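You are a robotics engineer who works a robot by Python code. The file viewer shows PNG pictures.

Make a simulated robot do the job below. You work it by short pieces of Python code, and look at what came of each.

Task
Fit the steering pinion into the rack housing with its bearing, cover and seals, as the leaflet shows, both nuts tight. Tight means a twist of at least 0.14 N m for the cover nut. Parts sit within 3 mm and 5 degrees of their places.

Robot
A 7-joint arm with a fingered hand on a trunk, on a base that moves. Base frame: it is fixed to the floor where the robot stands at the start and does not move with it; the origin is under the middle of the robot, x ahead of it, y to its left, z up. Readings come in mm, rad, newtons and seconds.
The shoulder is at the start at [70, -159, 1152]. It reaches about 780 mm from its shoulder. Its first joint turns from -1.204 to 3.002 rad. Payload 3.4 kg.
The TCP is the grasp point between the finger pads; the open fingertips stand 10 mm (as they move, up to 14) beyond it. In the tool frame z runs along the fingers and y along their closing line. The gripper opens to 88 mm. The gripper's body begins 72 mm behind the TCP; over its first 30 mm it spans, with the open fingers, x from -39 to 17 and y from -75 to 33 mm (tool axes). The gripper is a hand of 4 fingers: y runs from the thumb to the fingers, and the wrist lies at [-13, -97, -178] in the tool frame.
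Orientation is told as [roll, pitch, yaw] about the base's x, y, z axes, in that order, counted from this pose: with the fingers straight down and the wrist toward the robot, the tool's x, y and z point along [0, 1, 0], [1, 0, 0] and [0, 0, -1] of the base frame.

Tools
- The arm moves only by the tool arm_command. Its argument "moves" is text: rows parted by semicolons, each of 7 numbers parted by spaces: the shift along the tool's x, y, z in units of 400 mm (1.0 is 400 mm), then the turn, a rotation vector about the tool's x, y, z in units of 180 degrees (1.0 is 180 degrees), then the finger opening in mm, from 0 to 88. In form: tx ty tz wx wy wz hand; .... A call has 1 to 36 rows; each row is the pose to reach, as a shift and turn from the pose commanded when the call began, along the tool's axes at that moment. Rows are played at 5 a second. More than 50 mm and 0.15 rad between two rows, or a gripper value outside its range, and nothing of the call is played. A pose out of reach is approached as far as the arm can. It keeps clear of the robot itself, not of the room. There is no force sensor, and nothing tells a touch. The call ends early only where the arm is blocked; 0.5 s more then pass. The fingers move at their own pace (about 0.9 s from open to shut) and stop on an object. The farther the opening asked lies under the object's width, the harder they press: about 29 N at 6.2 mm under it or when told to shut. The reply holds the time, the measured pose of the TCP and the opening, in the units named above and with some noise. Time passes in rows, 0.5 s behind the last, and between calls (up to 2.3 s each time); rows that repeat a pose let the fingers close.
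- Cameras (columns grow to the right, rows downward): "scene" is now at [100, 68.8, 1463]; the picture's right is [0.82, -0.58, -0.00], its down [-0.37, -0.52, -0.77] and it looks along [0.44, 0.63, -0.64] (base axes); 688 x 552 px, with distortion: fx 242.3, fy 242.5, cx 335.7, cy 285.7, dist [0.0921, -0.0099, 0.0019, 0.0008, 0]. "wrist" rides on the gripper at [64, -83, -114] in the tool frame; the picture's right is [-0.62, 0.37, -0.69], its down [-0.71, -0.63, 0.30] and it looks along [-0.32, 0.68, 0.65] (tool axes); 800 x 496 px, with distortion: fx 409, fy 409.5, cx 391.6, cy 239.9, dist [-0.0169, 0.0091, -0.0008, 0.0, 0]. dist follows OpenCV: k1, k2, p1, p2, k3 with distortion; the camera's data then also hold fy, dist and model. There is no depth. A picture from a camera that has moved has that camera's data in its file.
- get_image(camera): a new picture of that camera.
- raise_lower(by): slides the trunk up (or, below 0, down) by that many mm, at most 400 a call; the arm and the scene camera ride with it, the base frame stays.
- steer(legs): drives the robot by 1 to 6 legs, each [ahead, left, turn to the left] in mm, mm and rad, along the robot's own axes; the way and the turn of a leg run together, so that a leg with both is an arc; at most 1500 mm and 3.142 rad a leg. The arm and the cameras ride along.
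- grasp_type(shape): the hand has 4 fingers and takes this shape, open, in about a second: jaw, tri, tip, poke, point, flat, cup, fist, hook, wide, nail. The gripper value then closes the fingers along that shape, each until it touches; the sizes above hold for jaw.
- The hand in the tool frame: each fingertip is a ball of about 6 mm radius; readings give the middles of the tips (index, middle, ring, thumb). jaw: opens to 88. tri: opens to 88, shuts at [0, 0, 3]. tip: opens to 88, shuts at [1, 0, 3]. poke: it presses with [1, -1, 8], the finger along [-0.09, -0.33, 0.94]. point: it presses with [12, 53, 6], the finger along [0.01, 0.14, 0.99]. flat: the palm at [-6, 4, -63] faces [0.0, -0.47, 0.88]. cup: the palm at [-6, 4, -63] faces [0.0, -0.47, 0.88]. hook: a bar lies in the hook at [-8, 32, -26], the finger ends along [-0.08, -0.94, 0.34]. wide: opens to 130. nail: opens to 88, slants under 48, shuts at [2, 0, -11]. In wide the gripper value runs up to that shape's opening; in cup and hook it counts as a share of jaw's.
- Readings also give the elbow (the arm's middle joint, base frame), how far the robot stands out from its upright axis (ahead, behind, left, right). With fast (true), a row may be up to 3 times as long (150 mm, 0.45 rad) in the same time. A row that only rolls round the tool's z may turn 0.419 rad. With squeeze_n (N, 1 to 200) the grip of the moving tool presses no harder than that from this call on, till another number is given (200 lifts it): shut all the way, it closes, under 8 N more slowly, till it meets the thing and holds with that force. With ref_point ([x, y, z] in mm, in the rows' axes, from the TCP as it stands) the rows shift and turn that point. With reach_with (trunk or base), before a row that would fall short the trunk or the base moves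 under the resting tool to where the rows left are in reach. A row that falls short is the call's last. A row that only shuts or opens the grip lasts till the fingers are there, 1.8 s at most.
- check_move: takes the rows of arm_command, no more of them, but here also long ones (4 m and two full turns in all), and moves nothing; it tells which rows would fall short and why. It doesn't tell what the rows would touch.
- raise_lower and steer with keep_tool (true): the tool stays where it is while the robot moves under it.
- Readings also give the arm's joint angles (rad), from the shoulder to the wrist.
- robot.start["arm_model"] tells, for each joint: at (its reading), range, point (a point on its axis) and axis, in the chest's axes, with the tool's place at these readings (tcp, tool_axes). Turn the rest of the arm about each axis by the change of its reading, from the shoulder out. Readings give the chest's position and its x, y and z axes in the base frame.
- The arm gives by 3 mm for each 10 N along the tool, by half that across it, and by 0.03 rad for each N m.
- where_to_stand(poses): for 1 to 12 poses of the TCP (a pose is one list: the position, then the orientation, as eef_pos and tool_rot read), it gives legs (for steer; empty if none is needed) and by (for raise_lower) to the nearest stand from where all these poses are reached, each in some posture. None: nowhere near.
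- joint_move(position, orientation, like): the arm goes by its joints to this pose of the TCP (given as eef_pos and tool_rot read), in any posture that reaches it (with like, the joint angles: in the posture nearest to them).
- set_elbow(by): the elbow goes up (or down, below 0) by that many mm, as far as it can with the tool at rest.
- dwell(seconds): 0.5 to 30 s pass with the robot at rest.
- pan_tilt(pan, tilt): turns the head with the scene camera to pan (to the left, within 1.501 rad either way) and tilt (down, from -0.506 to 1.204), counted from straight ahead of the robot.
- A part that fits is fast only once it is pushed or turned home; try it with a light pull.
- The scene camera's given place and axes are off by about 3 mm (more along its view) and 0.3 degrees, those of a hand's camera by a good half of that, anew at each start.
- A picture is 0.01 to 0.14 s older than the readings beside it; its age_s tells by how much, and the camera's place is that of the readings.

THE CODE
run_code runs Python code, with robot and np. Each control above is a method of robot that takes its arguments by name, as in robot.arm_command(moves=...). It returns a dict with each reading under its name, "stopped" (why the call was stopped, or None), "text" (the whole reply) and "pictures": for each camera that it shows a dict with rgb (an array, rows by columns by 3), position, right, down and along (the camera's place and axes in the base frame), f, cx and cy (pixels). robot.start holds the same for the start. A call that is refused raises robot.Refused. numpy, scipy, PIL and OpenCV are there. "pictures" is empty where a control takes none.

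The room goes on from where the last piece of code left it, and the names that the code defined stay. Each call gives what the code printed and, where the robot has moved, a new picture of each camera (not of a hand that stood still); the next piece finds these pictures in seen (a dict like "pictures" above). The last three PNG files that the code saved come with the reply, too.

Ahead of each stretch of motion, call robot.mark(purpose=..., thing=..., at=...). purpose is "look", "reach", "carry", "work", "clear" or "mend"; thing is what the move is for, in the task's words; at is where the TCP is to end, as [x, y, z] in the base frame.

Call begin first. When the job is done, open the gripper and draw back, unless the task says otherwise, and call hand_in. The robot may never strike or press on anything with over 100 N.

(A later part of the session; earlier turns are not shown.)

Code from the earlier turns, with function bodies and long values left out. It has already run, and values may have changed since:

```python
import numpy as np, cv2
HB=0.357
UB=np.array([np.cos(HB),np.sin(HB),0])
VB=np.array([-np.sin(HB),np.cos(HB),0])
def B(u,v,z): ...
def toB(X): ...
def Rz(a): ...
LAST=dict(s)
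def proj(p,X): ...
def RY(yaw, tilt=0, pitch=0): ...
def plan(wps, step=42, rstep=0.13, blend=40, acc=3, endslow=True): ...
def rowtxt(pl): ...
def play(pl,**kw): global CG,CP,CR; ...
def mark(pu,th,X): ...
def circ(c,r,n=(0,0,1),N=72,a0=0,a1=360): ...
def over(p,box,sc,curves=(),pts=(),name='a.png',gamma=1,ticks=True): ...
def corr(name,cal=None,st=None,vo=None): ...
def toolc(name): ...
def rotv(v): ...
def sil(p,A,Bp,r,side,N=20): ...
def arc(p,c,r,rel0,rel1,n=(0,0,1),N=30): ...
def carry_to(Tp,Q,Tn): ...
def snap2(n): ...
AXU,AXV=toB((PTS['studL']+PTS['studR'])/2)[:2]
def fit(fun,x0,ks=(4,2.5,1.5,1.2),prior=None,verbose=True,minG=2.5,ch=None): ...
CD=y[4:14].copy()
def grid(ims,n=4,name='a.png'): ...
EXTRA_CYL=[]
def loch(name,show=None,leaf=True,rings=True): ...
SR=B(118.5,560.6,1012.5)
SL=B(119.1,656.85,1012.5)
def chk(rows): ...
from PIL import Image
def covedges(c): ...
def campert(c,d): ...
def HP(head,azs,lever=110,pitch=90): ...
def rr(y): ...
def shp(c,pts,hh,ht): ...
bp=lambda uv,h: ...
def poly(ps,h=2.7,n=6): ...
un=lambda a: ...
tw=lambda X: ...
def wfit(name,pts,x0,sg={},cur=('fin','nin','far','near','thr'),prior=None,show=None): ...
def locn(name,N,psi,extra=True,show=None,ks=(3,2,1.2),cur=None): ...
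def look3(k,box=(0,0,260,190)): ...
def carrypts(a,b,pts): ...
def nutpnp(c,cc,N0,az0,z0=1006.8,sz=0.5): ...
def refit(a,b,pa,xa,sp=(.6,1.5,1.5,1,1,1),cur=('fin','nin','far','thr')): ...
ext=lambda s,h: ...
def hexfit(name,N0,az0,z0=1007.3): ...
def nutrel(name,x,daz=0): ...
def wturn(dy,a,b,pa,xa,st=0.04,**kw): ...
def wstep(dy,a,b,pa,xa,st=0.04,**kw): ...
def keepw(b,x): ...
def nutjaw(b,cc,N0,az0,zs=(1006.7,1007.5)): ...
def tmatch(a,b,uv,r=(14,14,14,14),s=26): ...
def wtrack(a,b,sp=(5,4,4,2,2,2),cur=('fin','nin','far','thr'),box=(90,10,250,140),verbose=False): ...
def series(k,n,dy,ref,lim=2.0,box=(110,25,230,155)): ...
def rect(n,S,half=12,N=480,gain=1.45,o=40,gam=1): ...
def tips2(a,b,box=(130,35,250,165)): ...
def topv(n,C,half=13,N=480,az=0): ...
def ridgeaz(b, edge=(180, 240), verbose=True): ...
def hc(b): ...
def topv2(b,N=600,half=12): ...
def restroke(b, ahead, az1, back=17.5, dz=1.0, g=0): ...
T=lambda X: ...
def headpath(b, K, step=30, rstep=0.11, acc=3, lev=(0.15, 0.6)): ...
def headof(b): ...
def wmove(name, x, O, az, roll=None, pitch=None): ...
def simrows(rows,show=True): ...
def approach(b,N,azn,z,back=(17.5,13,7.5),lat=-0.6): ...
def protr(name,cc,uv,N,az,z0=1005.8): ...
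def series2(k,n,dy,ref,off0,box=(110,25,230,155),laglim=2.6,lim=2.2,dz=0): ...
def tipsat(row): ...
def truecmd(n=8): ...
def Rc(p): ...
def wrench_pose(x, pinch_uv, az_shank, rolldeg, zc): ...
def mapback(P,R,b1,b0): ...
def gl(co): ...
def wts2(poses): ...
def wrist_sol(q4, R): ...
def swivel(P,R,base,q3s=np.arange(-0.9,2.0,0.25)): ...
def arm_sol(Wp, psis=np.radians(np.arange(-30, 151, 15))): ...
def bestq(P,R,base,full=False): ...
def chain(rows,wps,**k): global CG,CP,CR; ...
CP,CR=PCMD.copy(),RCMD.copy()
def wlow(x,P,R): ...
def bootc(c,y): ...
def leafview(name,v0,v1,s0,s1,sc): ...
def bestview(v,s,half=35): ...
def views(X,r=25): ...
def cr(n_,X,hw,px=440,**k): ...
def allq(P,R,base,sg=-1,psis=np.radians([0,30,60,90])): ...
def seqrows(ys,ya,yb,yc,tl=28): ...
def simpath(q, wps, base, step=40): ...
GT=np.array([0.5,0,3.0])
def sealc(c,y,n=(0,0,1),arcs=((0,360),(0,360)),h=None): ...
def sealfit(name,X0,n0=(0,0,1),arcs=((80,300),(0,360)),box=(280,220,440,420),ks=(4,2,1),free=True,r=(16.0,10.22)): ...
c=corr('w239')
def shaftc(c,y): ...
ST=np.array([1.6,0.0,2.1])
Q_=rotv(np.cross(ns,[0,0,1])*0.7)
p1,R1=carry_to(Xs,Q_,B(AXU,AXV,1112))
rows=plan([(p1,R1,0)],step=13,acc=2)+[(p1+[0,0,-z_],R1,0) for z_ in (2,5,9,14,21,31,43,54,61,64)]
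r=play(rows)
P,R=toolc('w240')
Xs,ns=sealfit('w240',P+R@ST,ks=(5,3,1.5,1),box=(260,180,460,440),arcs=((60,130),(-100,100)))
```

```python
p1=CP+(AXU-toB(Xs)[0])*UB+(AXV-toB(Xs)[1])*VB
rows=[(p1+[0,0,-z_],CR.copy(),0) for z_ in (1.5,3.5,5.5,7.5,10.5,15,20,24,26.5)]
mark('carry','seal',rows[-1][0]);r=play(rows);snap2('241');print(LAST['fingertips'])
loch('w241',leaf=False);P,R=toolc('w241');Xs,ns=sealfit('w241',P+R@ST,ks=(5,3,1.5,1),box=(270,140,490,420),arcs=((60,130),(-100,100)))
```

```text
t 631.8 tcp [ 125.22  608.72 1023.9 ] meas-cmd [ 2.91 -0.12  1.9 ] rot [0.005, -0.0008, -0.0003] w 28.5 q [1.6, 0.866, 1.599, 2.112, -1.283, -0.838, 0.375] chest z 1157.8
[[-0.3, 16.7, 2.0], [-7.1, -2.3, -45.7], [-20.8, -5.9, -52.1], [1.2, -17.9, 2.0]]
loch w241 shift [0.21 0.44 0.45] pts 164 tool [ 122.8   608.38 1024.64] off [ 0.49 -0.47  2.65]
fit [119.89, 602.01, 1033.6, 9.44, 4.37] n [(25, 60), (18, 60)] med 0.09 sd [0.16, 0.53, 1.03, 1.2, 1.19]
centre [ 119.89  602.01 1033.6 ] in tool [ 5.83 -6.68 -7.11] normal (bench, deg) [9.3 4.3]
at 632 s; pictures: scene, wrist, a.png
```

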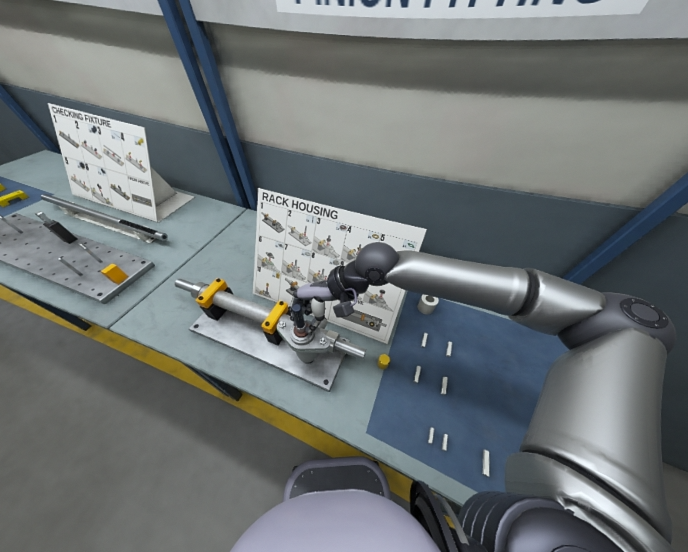

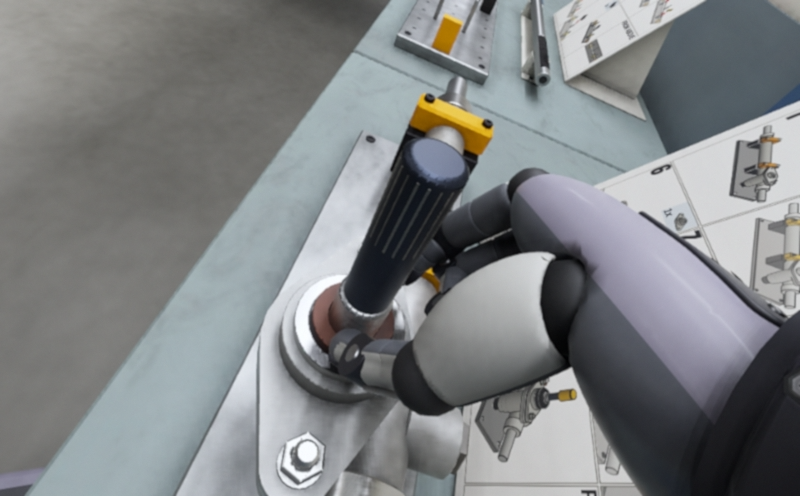

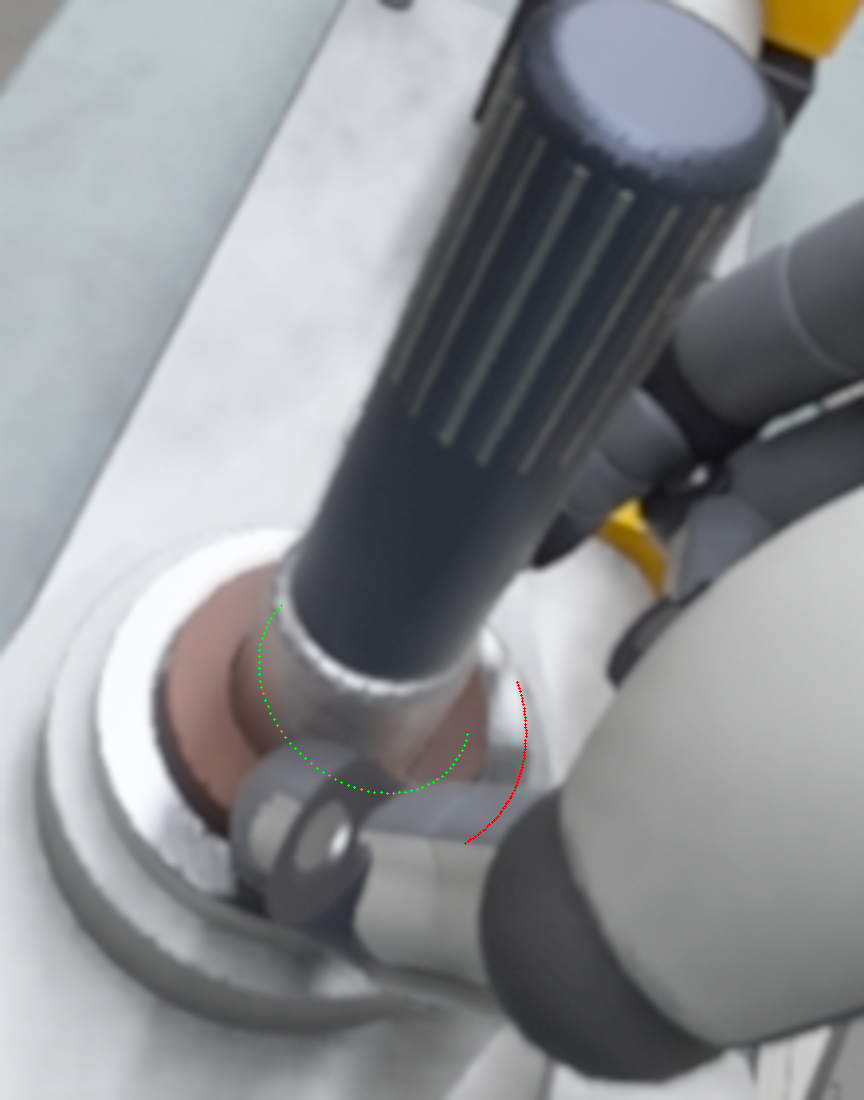

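```python
def sealz(name,arcs=((-150,-50),(-120,-50)),z0=1017,box=(280,260,420,400),extra=()):
    c=corr(name)
    fn_=lambda y:[(c,arc(c,B(AXU,AXV,y[0]),16.0,*arcs[0]),0),(c,arc(c,B(AXU,AXV,y[0]),10.22,*arcs[1]),0)]+[(c,arc(c,B(AXU,AXV,y[0]),16.0,*e_),0) for e_ in extra]
    y=fit(fn_,[z0],ks=(3,1.5,1),ch=(1,-0.5,-0.5))
    over(c,box,min(1300/(box[2]-box[0]),1100/(box[3]-box[1])),[a[1] for a in fn_(y)]+[circ(B(AXU,AXV,1014.5),16.5),circ(B(AXU,AXV,1014.5),21.5)],gamma=0.8);return y
sealz('w241');print(CD)
```

```text
fit [1018.38] n [(23, 30), (11, 30)] med 0.25 sd [0.18]
[33.23 13.15  4.22 25.91 10.16 22.27 15.66 16.97 10.55 10.69]
at 632 s; pictures: a.png
```

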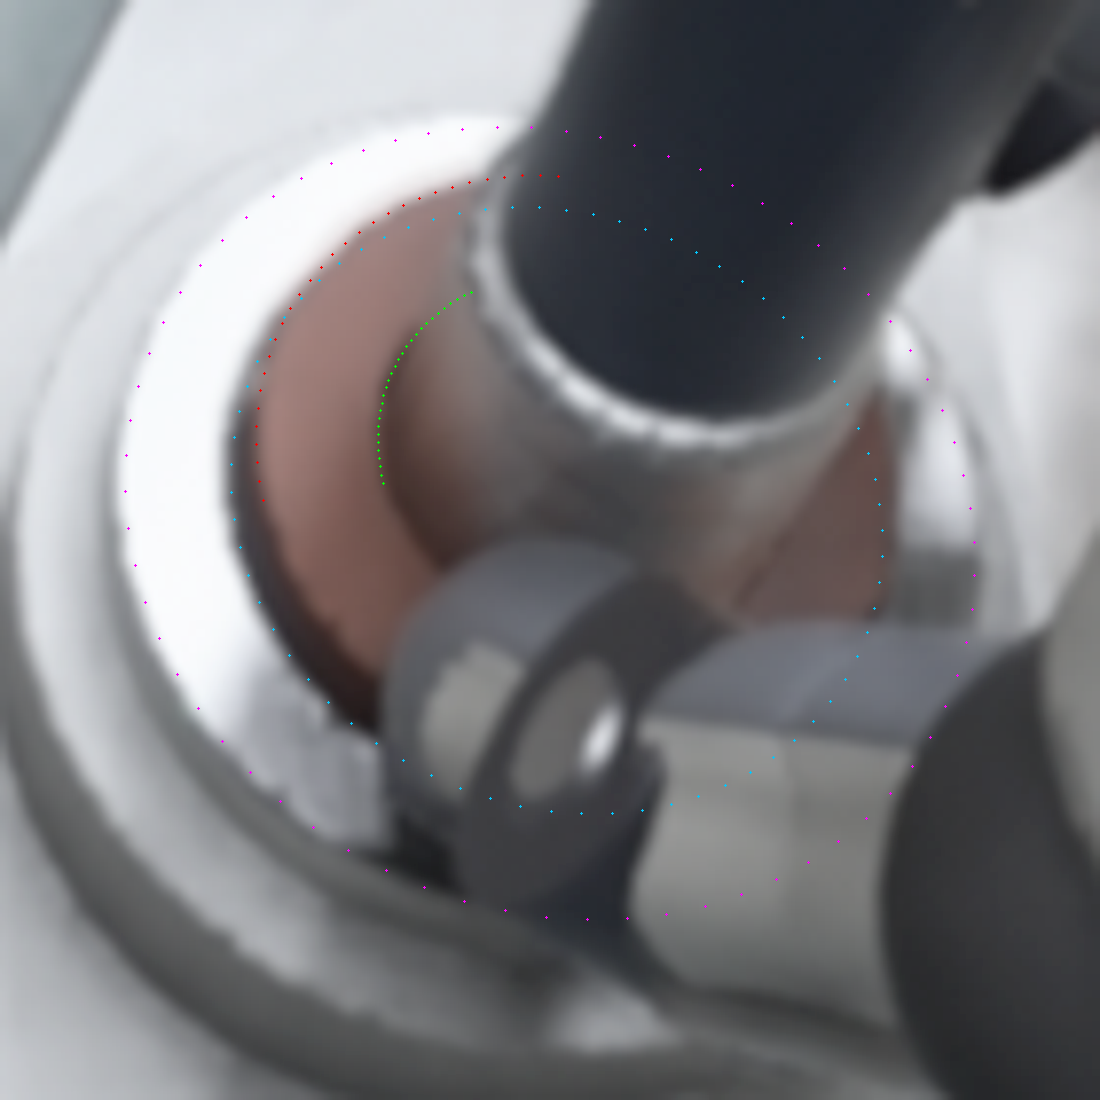

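```python
P0_=CP-2.3*UB+0.3*VB
rows=[(P0_+[0,0,2.0],CR.copy(),22),(P0_+[0,0,1.5],CR.copy(),22)]+[(P0_+[0,0,-z_]-0.2*z_*UB,CR.copy(),22) for z_ in (1.5,4,6,7.5)]
mark('work','seal',rows[-1][0]);r=play(rows,squeeze_n=200);snap2('242');print(LAST['fingertips'])
loch('w242',leaf=False);sealz('w242')
```

```text
t 634.1 tcp [ 122.49  608.56 1023.6 ] meas-cmd [ 3.98 -0.58  9.1 ] rot [0.0124, -0.0024, -0.0013] w 23.2 q [1.604, 0.866, 1.592, 2.119, -1.292, -0.824, 0.382] chest z 1156.7
[[0.5, 15.0, 2.5], [-7.0, -2.6, -46.1], [-20.8, -5.9, -52.1], [0.0, -15.2, 1.1]]
loch w242 shift [ 1.22 -0.17  0.39] pts 162 tool [ 121.12  608.41 1024.74] off [ 2.6  -0.74 10.25]
fit [1018.25] n [(25, 30), (10, 30)] med 0.24 sd [0.16]
at 634 s; pictures: scene, wrist, a.png
```

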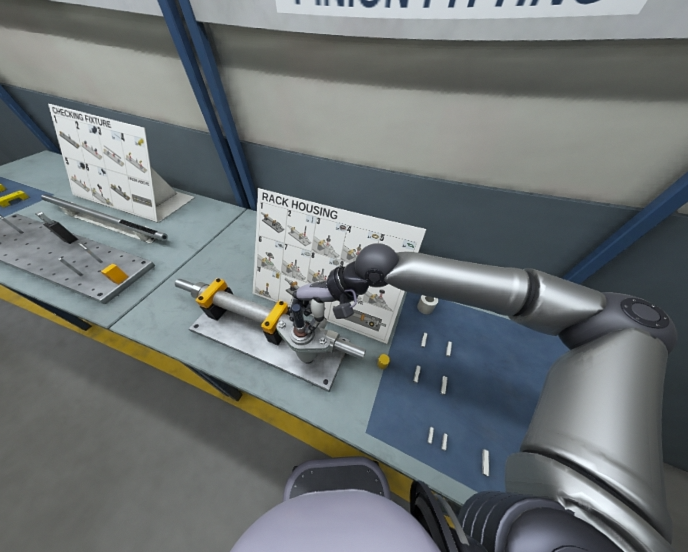

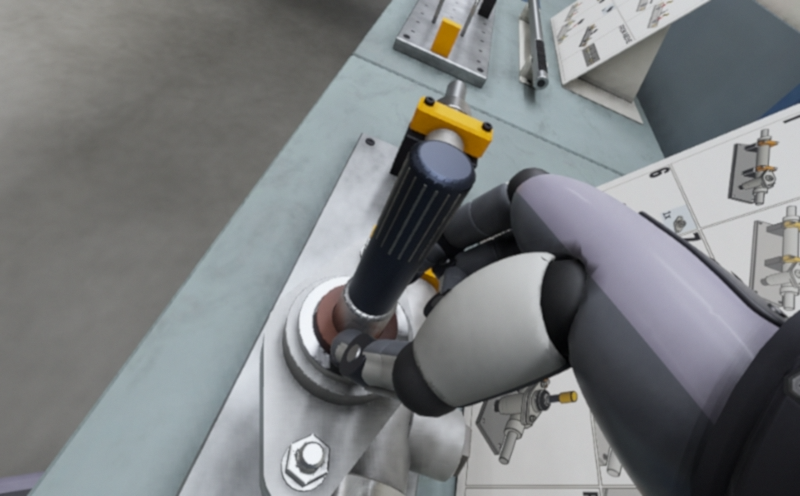

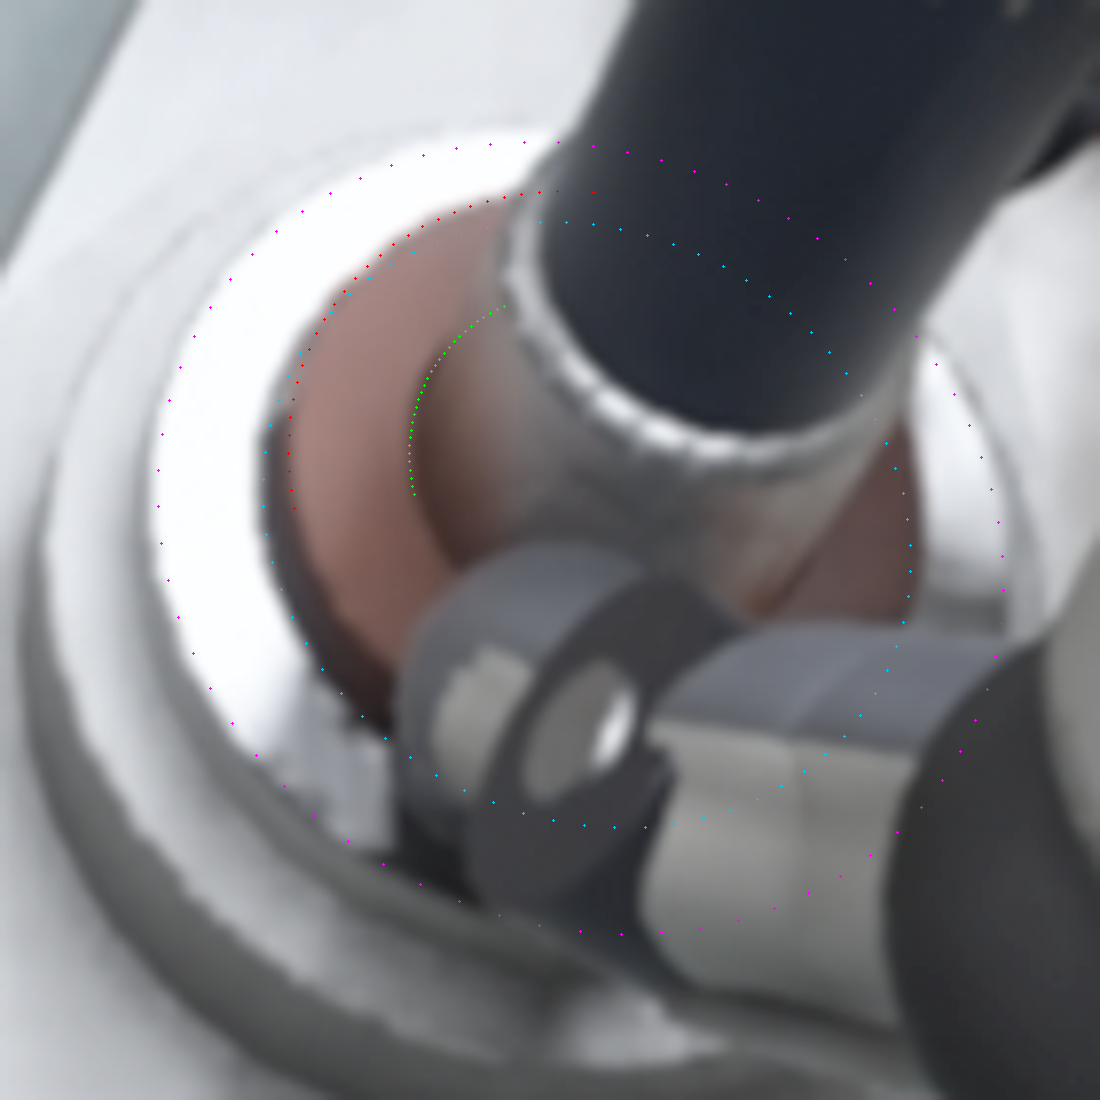

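```python
# seal height from the pictures on the mat
for n_,y0 in (('w235',(142.16,111.98,868)),('w236',(141.81,112.47,868.5)),('w238',(141.75,113.38,893.3))):
    c=corr(n_)
    y=fit(lambda y:[(c,arc(c,B(*y[:3]),16.0,100,290,N=50),0),(c,circ(B(*y[:3]),y[4],N=60),0),(c,arc(c,B(y[0],y[1],y[2]-y[3]),y[4],135,225),0),(c,arc(c,B(y[0],y[1],y[2]-y[3]),16.0,-75,-30),0)],[*y0,7.8,10.2],ks=(2,1.2,1))
# recess floor from the pictures before the seal went in
out=[]
for n_ in ('w239','w219','w216','w230','w226'):
    loch(n_,leaf=False) if n_!='w239' else None
    c=corr(n_);uv=proj(c,B(AXU,AXV,1012))[0];h_=int(26*409/np.linalg.norm(c['position']-B(AXU,AXV,1012)));u0,v0=int(uv[0])-h_,int(uv[1])-h_
    out.append(np.array(Image.fromarray(over(c,(u0,v0,u0+2*h_,v0+2*h_),650/(2*h_),[circ(B(AXU,AXV,1014.56),16.97),arc(c,B(AXU,AXV,1009.45),16.5,90,270),arc(c,B(AXU,AXV,1009.45),10.69,-100,100)],name=None,gamma=1.3)).resize((650,650))))
grid(out[:4],2)
```

```text
fit [141.97, 111.81, 868.47, 7.78, 10.2] n [(49, 50), (60, 60), (30, 30), (30, 30)] med 0.11 sd [0.12, 0.13, 0.33, 0.12, 0.03]
fit [141.83, 112.47, 868.49, 7.95, 10.24] n [(49, 50), (60, 60), (30, 30), (28, 30)] med 0.12 sd [0.11, 0.13, 0.24, 0.09, 0.03]
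fit [141.89, 113.43, 893.09, 7.91, 10.25] n [(45, 50), (59, 60), (30, 30), (30, 30)] med 0.12 sd [0.11, 0.12, 0.23, 0.1, 0.03]
loch w219 shift [ 1.66  0.48 -0.87] pts 286 tool [  38.68  613.99 1003.23] off [-4.33 -4.9   1.15]
loch w216 shift [0.97 0.83 1.14] pts 283 tool [  31.01  599.94 1003.62] off [-2.53  1.89 -0.31]
loch w230 shift [ 0.18 -0.13 -0.27] pts 265 tool [  34.13  525.58 1004.89] off [ 0.38 -2.12  0.64]
loch w226 shift [0.08 0.05 0.19] pts 268 tool [  35.41  509.86 1004.9 ] off [-0.75  0.91  0.66]
at 634 s; pictures: a.png
```

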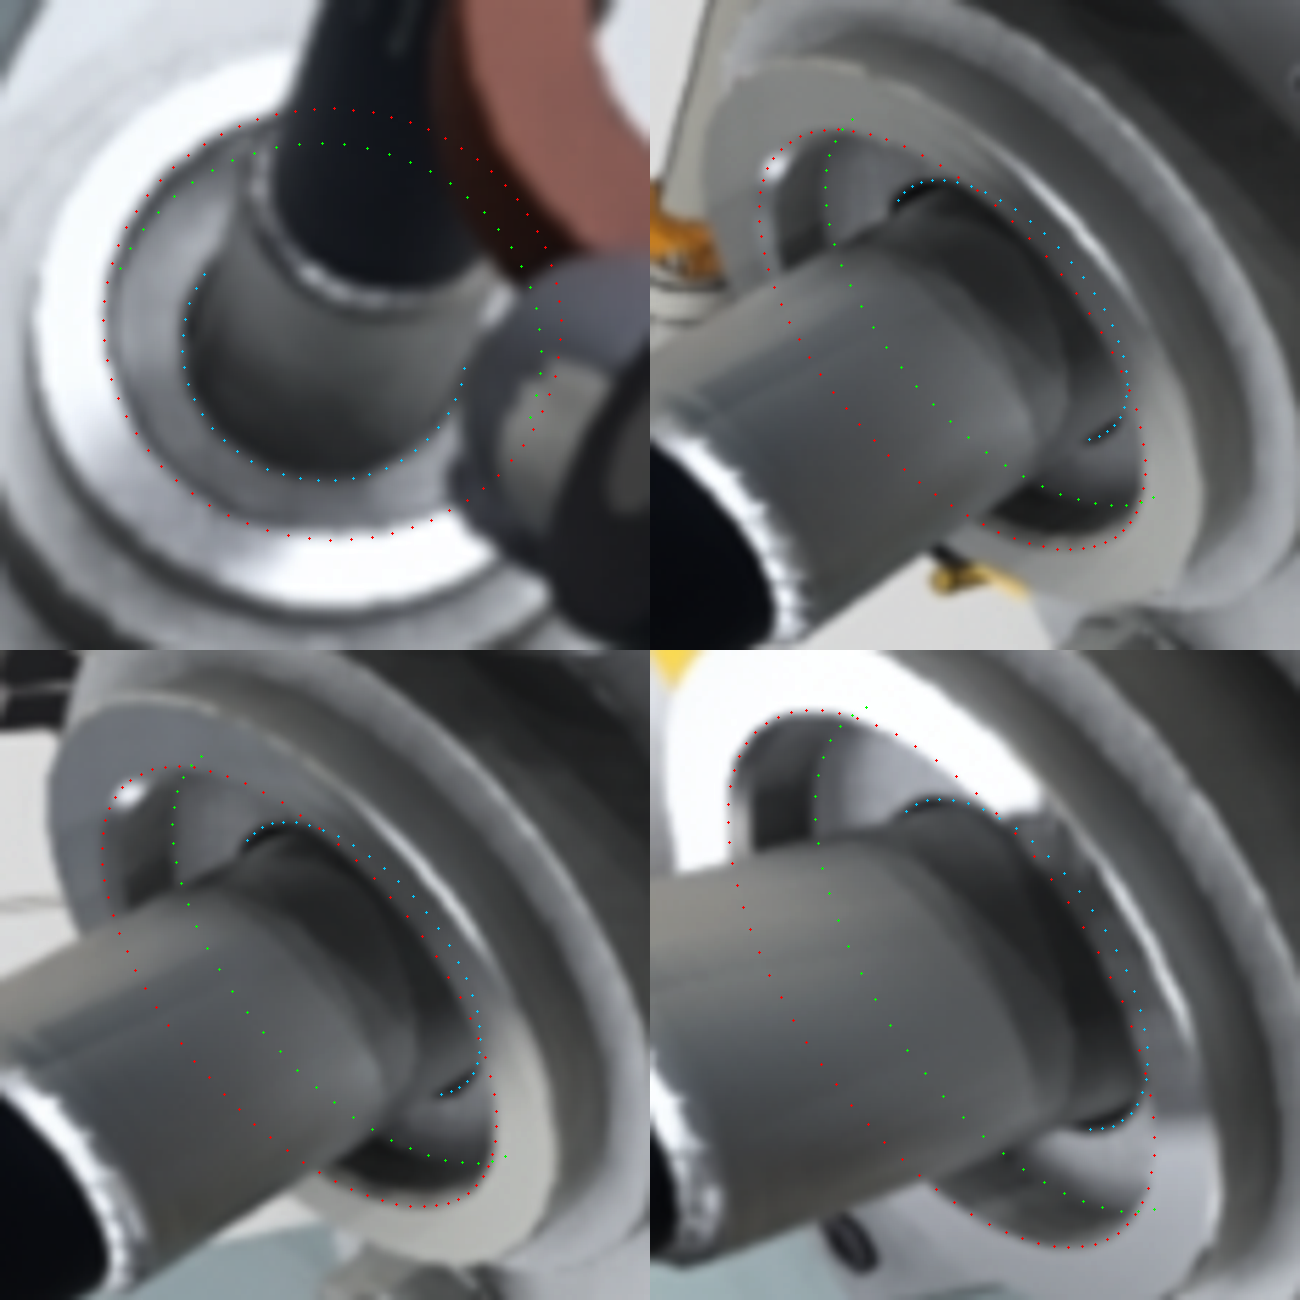

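```python
def sealz2(name,show=None,ao=((-70,-42),),ai=((-100,-45),),af=((-150,-115),(75,100)),rim=((-95,-45),),ro=((-140,-60),(80,115))):
    c=corr(name)
    def fn_(y):
        C=B(AXU+y[0],AXV+y[1],1014.56);S_=C+y[4]*UB+y[5]*VB+[0,0,y[2]]
        return [(c,arc(c,S_,16.0,*a),0) for a in ao]+[(c,arc(c,S_,10.22,*a),0) for a in ai]+[(c,arc(c,S_,16.0-y[3],*a),0) for a in af]+[(c,arc(c,C,16.9-y[3],*a),0) for a in rim]+[(c,arc(c,C,22.0+y[3],*a),0) for a in ro]
    y=fit(fn_,[0,0,3.4,0.1,0,0],ks=(2,1.3,1),prior=lambda y:[y[3]*1,y[4]*4,y[5]*4],minG=1.5)
    if show: over(c,show,min(1300/(show[2]-show[0]),1100/(show[3]-show[1])),[a[1] for a in fn_(y)],gamma=0.9)
    return y
sealz2('w241');sealz2('w242',show=(290,265,420,385))
```

```text
fit [0.07, 0.47, 3.12, -0.21, -0.0, 0.02] n [(28, 30), (16, 30), (20, 30), (18, 30), (30, 30), (30, 30), (15, 30)] med 0.13 sd [0.03, 0.09, 0.23, 0.03, 0.04, 0.09]
fit [0.11, 0.33, 2.9, -0.15, -0.09, 0.27] n [(26, 30), (19, 30), (19, 30), (15, 30), (30, 30), (30, 30), (10, 30)] med 0.14 sd [0.03, 0.1, 0.32, 0.03, 0.04, 0.18]
at 634 s; pictures: a.png
```

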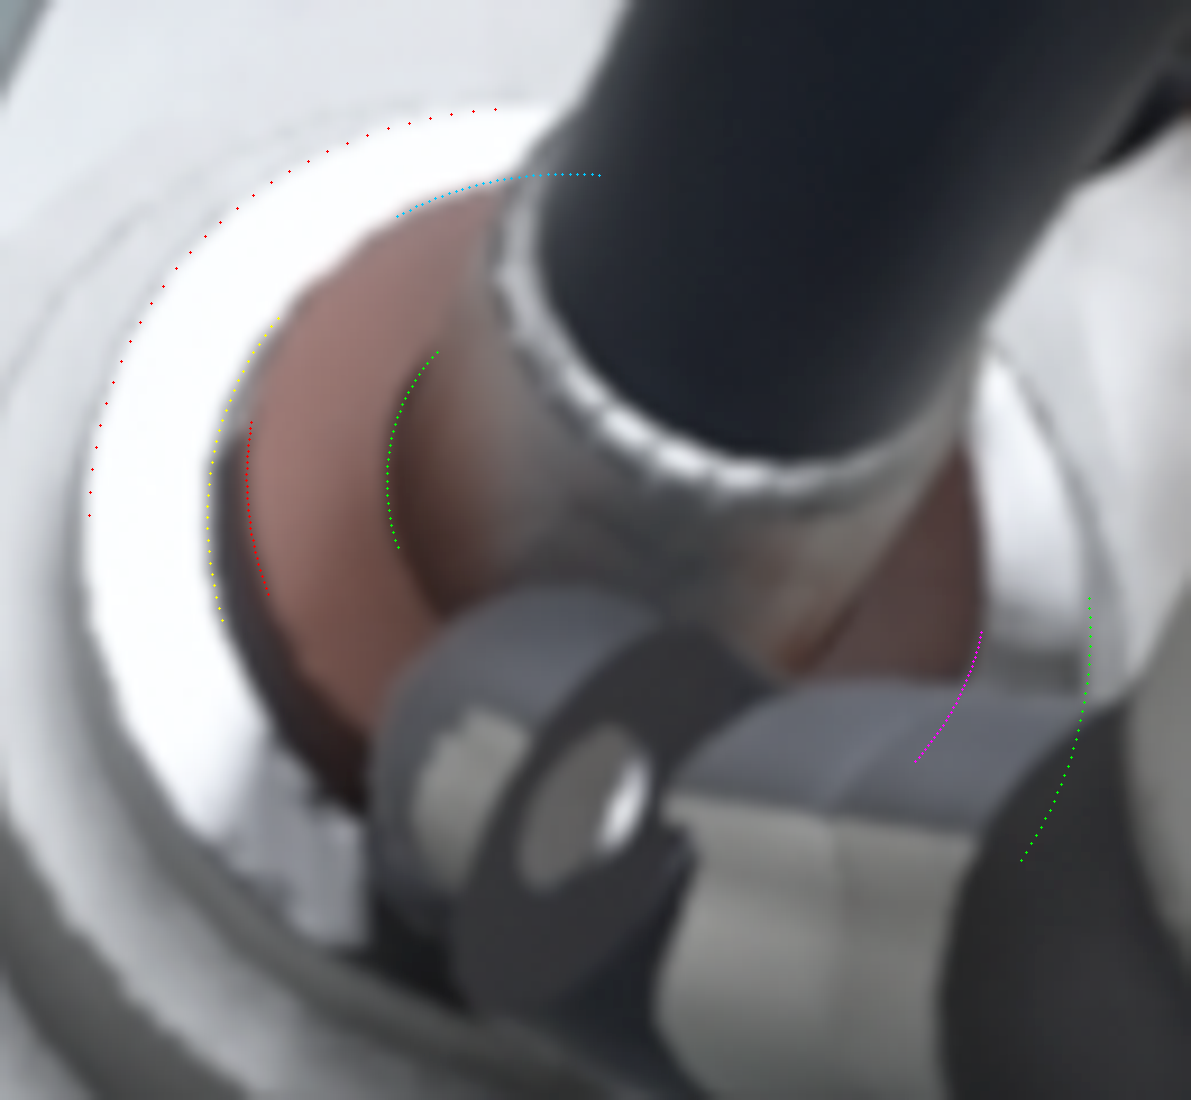

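```python
XBOOT=B(318,46,861);RBO=RY(22,28)
PGB=XBOOT+[0,0,6.5]-RBO@GT
P0_=CP+[0,0,10]+2*UB
r1=[(CP+[0,0,5]+1*UB,CR.copy(),22),(P0_+[0,0,1],CR.copy(),22),(P0_+[0,0,5]+1*UB,CR.copy(),32),(P0_-CR[:,2]*14,CR.copy(),44)]
wp=[(P0_-CR[:,2]*75,CR.copy(),56),(B(205,430,1075),RY(66,28),66),(B(300,110,950),RY(30,28),70),(PGB+[0,0,42],RBO,70)]
rows=chain(r1,wp,blend=[22,100,40],step=[26,42,42,36],acc=2)
for r_ in rows: print(toB(r_[0]).round(0),round(r_[2]))
print(len(rows),robot.check_move(moves=rowtxt(rows+[(PGB,RBO,70)]))['text'].split('\nfingertips')[0]);simrows(rows[3::2])
```

```text
[ 120.  609. 1019.] 22
[ 121.  609. 1025.] 22
[ 122.  609. 1029.] 32
[ 127.  608. 1037.] 44
[ 133.  607. 1048.] 46
[ 144.  605. 1069.] 51
[ 158.  593. 1088.] 56
[ 169.  555. 1086.] 59
[ 180.  517. 1083.] 61
[ 191.  479. 1078.] 63
[ 202.  441. 1071.] 65
[ 213.  404. 1062.] 66
[ 224.  368. 1050.] 67
[ 234.  332. 1037.] 67
[ 245.  296. 1023.] 68
[ 255.  260. 1009.] 68
[266. 225. 995.] 69
[277. 189. 981.] 69
[287. 153. 967.] 69
[298. 118. 952.] 70
[306.  87. 937.] 70
[315.  59. 920.] 70
[319.  44. 912.] 70
23 every row is in reach
[ 127.  608. 1037.] [133 111 136  10 238   0] [ 1.62  0.86  1.61  2.09 -1.25 -0.86  0.37]
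[ 144.  605. 1069.] [135 142 137  20 238   0] [ 1.67  0.86  1.67  2.02 -1.15 -0.95  0.32]
[ 169.  555. 1086.] [130 194 126  40 238   0] [ 1.68  1.05  1.71  2.07 -1.08 -1.02  0.27]
[ 191.  479. 1078.] [137 255 103 105 238   0] [ 1.66  1.34  1.73  2.16 -1.02 -1.07  0.17]
[ 213.  404. 1062.] [173 283  78 181 238   0] [ 1.62  1.61  1.72  2.18 -0.97 -1.1   0.02]
[ 234.  332. 1037.] [225 288  85 165 238   0] [ 1.58  1.82  1.67  2.13 -0.94 -1.11 -0.15]
[ 255.  260. 1009.] [284 305 139 143 238   0] [ 1.55  1.96  1.59  2.01 -0.91 -1.1  -0.31]
[277. 189. 981.] [346 305 210 160 219   0] [ 1.55  2.02  1.5   1.82 -0.86 -1.1  -0.46]
[298. 118. 952.] [367 305 288 207 190   0] [ 1.57  2.01  1.4   1.58 -0.8  -1.1  -0.6 ]
[315.  59. 920.] [367 305 356 260 158   0] [ 1.61  1.95  1.27  1.32 -0.7  -1.09 -0.74]
at 634 s; pictures: scene, wrist
```

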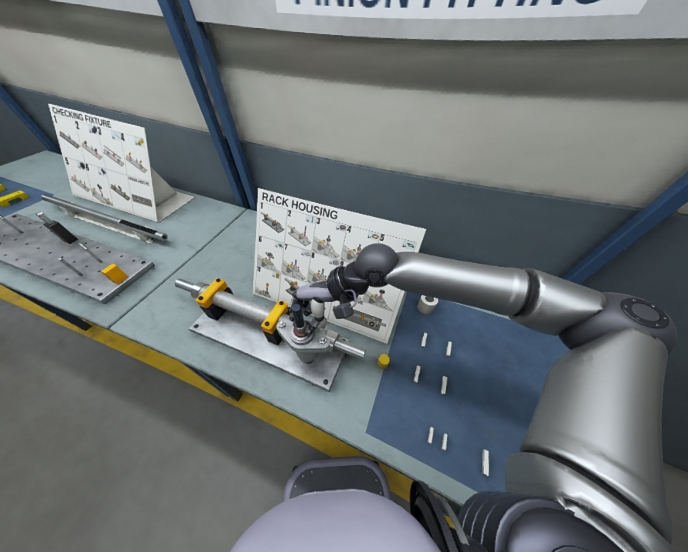

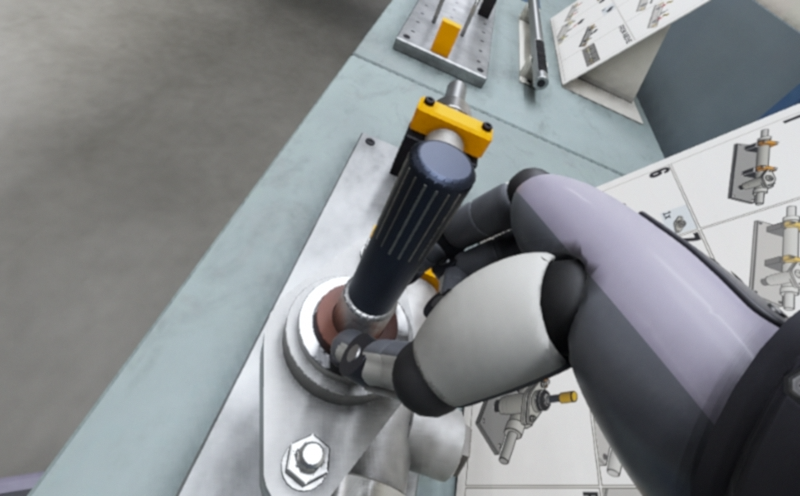

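```python
mark('clear','seal',rows[5][0]);r=play(rows[:4]) if False else None
mark('reach','boot',PGB);r=play(rows);snap2('243');print(LAST['fingertips'],toB(LAST['elbow']),[l for l in r['text'].split('\n') if 'reach' in l])
over(corr('w243'),(250,250,450,450),5.5,[circ(B(318,46,881.3),10.15),circ(B(318,46,871),25.5)],gamma=0.5)
```

```text
t 640.1 tcp [317.86  44.42 911.5 ] meas-cmd [-0.83  0.13 -0.41] rot [0.0015, -0.0027, 0.0] w 68.8 q [1.677, 1.929, 1.194, 1.246, -0.689, -1.094, -0.77] chest z 1159.1
[[-0.2, 40.9, 3.0], [-7.4, -2.8, -40.6], [-21.4, -6.0, -46.1], [0.1, -41.6, 2.6]] [  -8.     14.62 1143.5 ] []
at 640 s; pictures: scene, wrist, a.png
```

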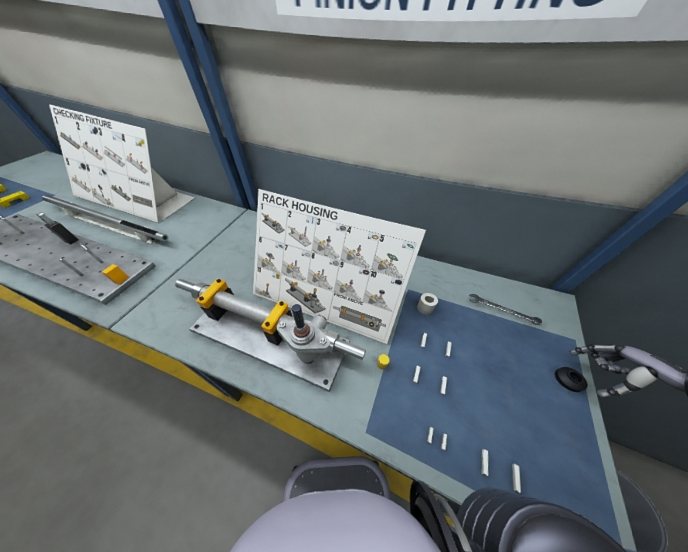

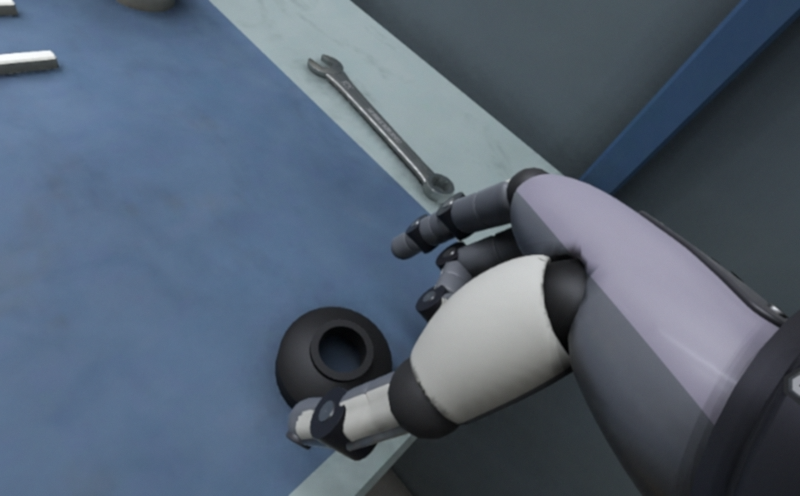

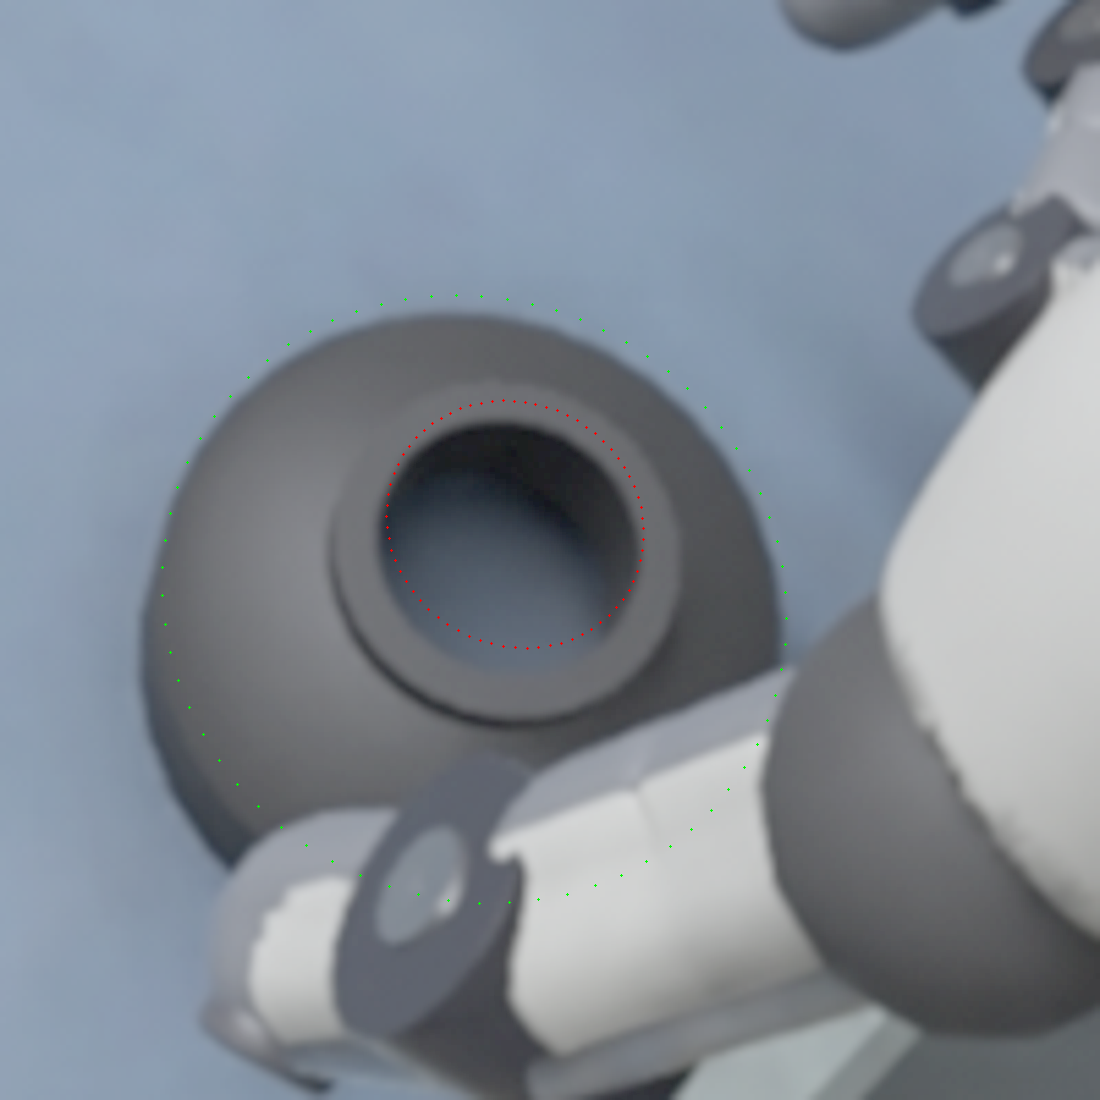

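```python
c=corr('w243')
def bootc2(c,X,n,r=(10.2,14.0,25.5),h=10.2,ar=((0,360),(-100,100),(100,270))):
    n=np.array(n,float);return [(c,arc(c,X,r[0],*ar[0],n=n,N=60),0),(c,arc(c,X,r[1],*ar[1],n=n,N=50),0),(c,arc(c,X-h*n,r[2],*ar[2],n=n,N=50),0)]
yb=fit(lambda y:bootc2(c,B(y[0],y[1],881.0),(0,0,1),r=y[2:5],h=y[5]),[316.6,44.8,10.2,14.0,25.5,10.2],ks=(4,2,1.2,1),minG=1.0,prior=lambda y:[(y[5]-10.2)*1.0])
over(c,(250,280,420,430),7,[a[1] for a in bootc2(c,B(yb[0],yb[1],881),(0,0,1),r=yb[2:5],h=yb[5])],gamma=0.5)
P,R=toolc('w243');print(toB(P),toB(CP))
dd=B(yb[0],yb[1],867.0)-(P+R@np.array([0.3,-0.4,2.8]));print(dd@UB,dd@VB,dd[2]);P1=CP+dd
rows=[(CP+dd*np.array([a,a,b_]),CR.copy(),g_) for a,b_,g_ in ((0.6,0.15,68),(1,0.45,65),(1,0.72,63),(1,0.9,63),(1,1,63))]
if np.abs(dd[:2]).max()<5:
    mark('reach','boot',P1);r=play(rows);snap2('244');print(LAST['fingertips'])
    c=corr('w244');P,R=toolc('w244')
    y=fit(lambda y:bootc2(c,B(*y),(0,0,1),r=yb[2:5],h=yb[5]),[yb[0],yb[1],881],ks=(4,2,1),minG=1.0);print('top centre in tool',R.T@(B(*y)-P),'tips',[(toB(P+R@np.array(a))-y).round(1) for a in (LAST['fingertips'][0],LAST['fingertips'][3])])
    over(c,(270,210,450,420),5,[a[1] for a in bootc2(c,B(*y),(0,0,1),r=yb[2:5],h=yb[5])],gamma=0.5,name='b.png')
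```

```text
fit [316.5, 44.98, 10.3, 13.52, 25.44, 9.92] n [(60, 60), (43, 50), (48, 50)] med 0.12 sd [0.03, 0.03, 0.03, 0.04, 0.11, 0.23]
[318.78  43.56 911.1 ] [318.69  44.28 911.91]
-1.3347409873440275 0.10001649362871261 -41.76672474090037
t 641.5 tcp [317.99  44.48 870.1 ] meas-cmd [ 0.63  0.09 -0.05] rot [0.0043, -0.0028, 0.0] w 63.2 q [1.735, 1.878, 0.998, 1.182, -0.571, -1.026, -0.899] chest z 1159.1
[[-0.1, 37.9, 2.8], [-6.9, -2.1, -38.4], [-21.4, -6.0, -46.1], [-0.2, -37.8, 2.9]]
fit [315.18, 45.48, 881.04] n [(60, 60), (43, 50), (39, 50)] med 0.11 sd [0.09, 0.04, 0.14]
top centre in tool [ 6.72 -1.41 -9.02] tips [array([ 36.7,  14.3, -13.4]), array([-33.5, -14. , -14. ])]
at 642 s; pictures: scene, wrist, a.png, b.png
```

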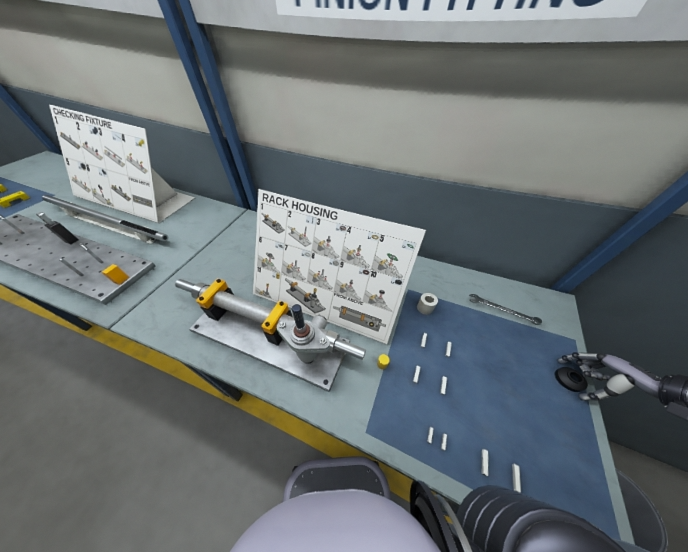

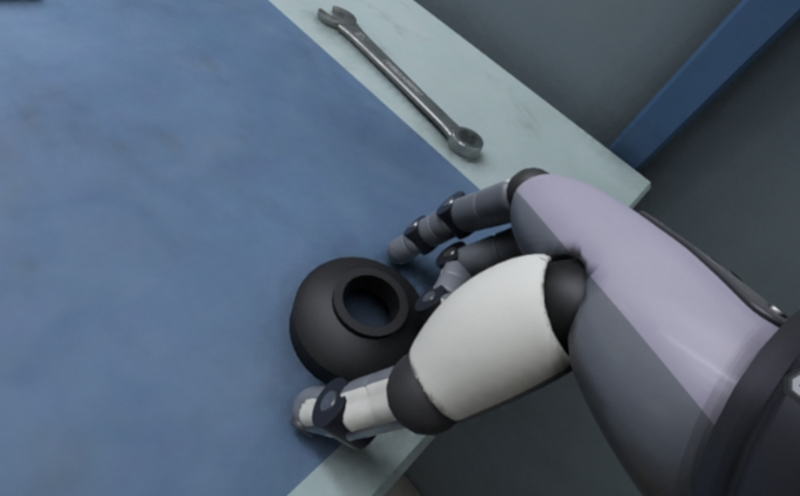

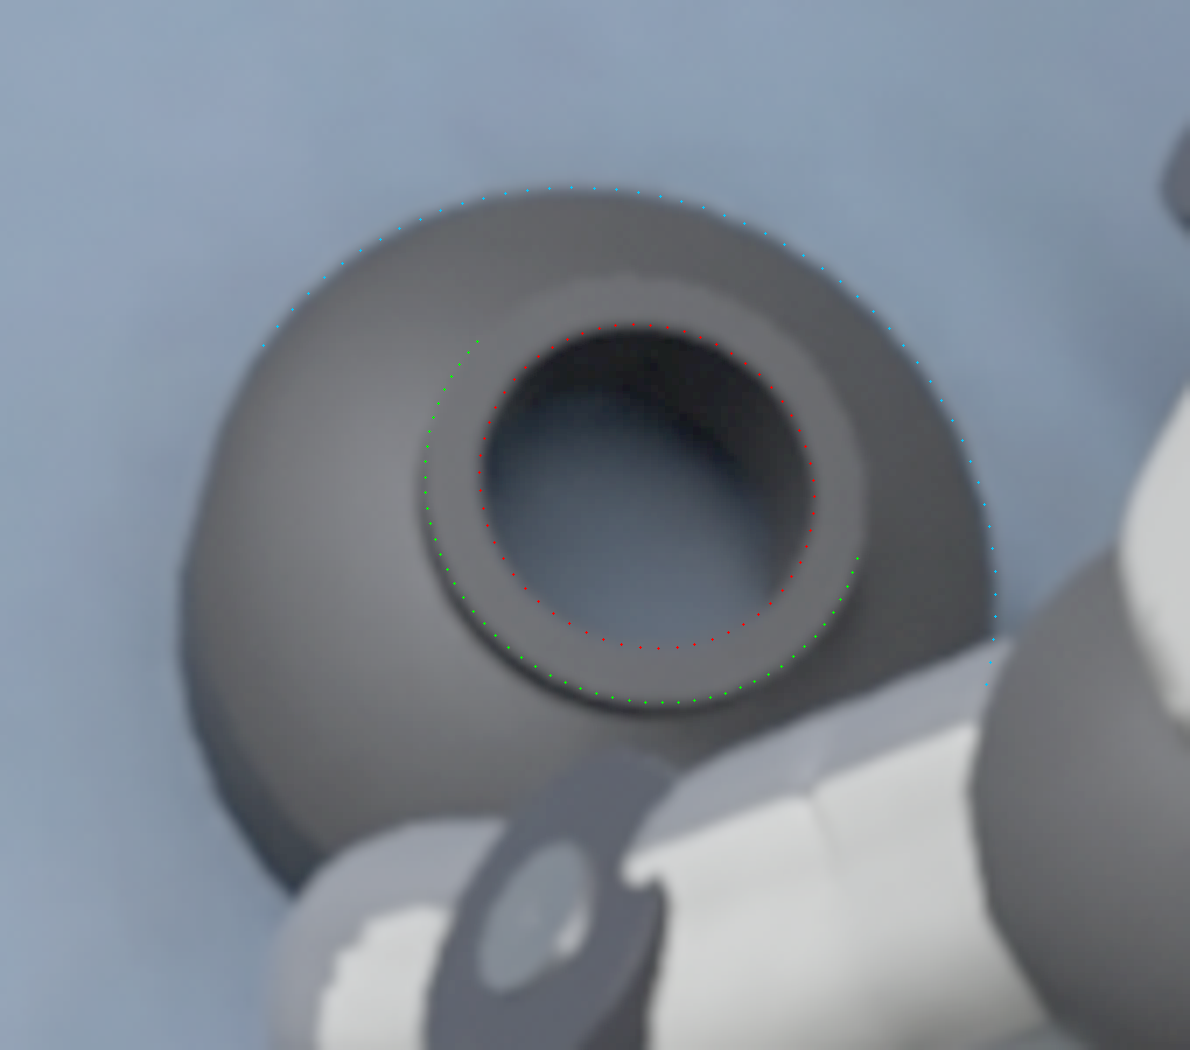

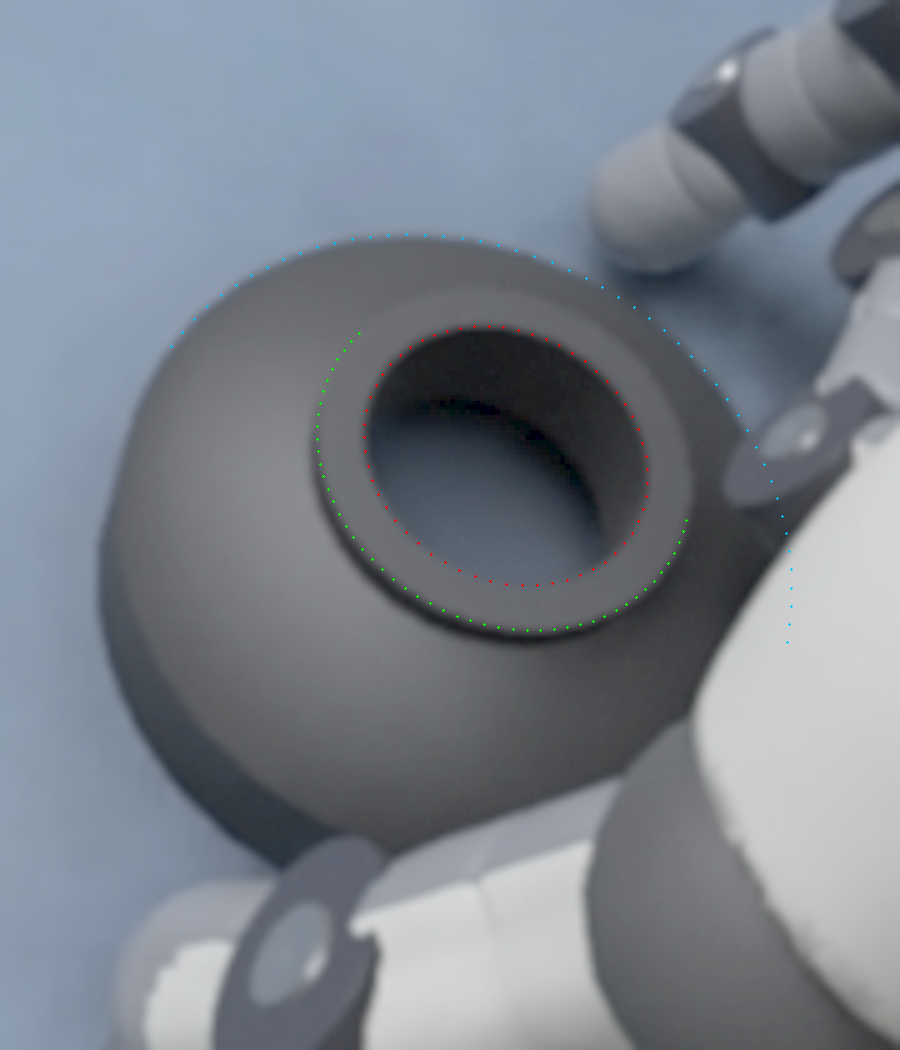

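```python
P1=CP-1.2*UB-0.2*VB
mark('reach','boot',P1);r=play([(P1,CR.copy(),56),(P1,CR.copy(),0)],squeeze_n=12);print(LAST['fingertips'])
r=play([(P1,CR.copy(),0)]) if LAST['gripper_width']>50.5 else r
rows=[(P1+[0,0,z_],CR.copy(),0) for z_ in (3,9,17,24,28)]
mark('carry','boot',rows[-1][0]);r=play(rows);snap2('245');print(LAST['fingertips'])
BR=tuple(yb[2:5]);BH=yb[5]
def bootfit(name,X0,n0=(0,0,1),ar=((0,360),(-100,100),(150,270)),box=(270,220,450,420),ks=(4,2,1),free=True):
    c=corr(name);P,R=toolc(name);n0=np.array(n0,float);e1=np.cross(n0,UB);e1/=np.linalg.norm(e1);e2=np.cross(e1,n0)
    nn=lambda y:(n0+y[3]/57.3*e2+y[4]/57.3*e1)/np.linalg.norm(n0+y[3]/57.3*e2+y[4]/57.3*e1)
    fn_=lambda y:bootc2(c,B(*y[:3]),nn(y),r=BR,h=BH,ar=ar)
    y=fit(fn_,[*toB(X0),0,0],ks=ks,prior=lambda y:y[3:]*(0.02 if free else 5),minG=1.0);X=B(*y[:3]);n=nn(y)
    print('top centre',toB(X),'in tool',(R.T@(X-P)).round(2),'normal (bench, deg)',np.degrees(Rz(-HB)@n)[:2].round(1))
    if box: over(c,box,min(1300/(box[2]-box[0]),1100/(box[3]-box[1])),[a[1] for a in fn_(y)],gamma=0.5)
    return X,n
P,R=toolc('w245');Xb,nb=bootfit('w245',P+R@np.array([6.7,-0.3,-9.0]),ks=(6,3,1.5,1))
```

```text
t 642.9 tcp [316.95  44.55 869.6 ] meas-cmd [ 0.79  0.36 -0.55] rot [0.003, -0.0013, 0.0] w 43.8 q [1.733, 1.883, 1.0, 1.187, -0.574, -1.026, -0.895] chest z 1159.1
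[[0.1, 25.5, 2.8], [-7.3, -2.9, -48.3], [-20.6, -4.2, -53.4], [1.2, -30.7, 3.0]]
t 644.5 tcp [315.58  44.31 898.4 ] meas-cmd [-0.58  0.12  0.25] rot [0.003, -0.0013, 0.0] w 43.7 q [1.688, 1.922, 1.14, 1.237, -0.658, -1.07, -0.808] chest z 1159.1
[[1.3, 26.1, 3.2], [-7.1, -1.8, -49.4], [-21.4, -3.8, -54.4], [-0.9, -30.6, 3.1]]
fit [313.58, 42.92, 909.95, -0.18, 0.6] n [(57, 60), (44, 50), (48, 50)] med 0.11 sd [0.14, 0.06, 0.23, 0.13, 0.16]
top centre [313.58  42.92 909.95] in tool [  6.25  -2.19 -10.18] normal (bench, deg) [-0.2  0.6]
at 645 s; pictures: scene, wrist, a.png
```

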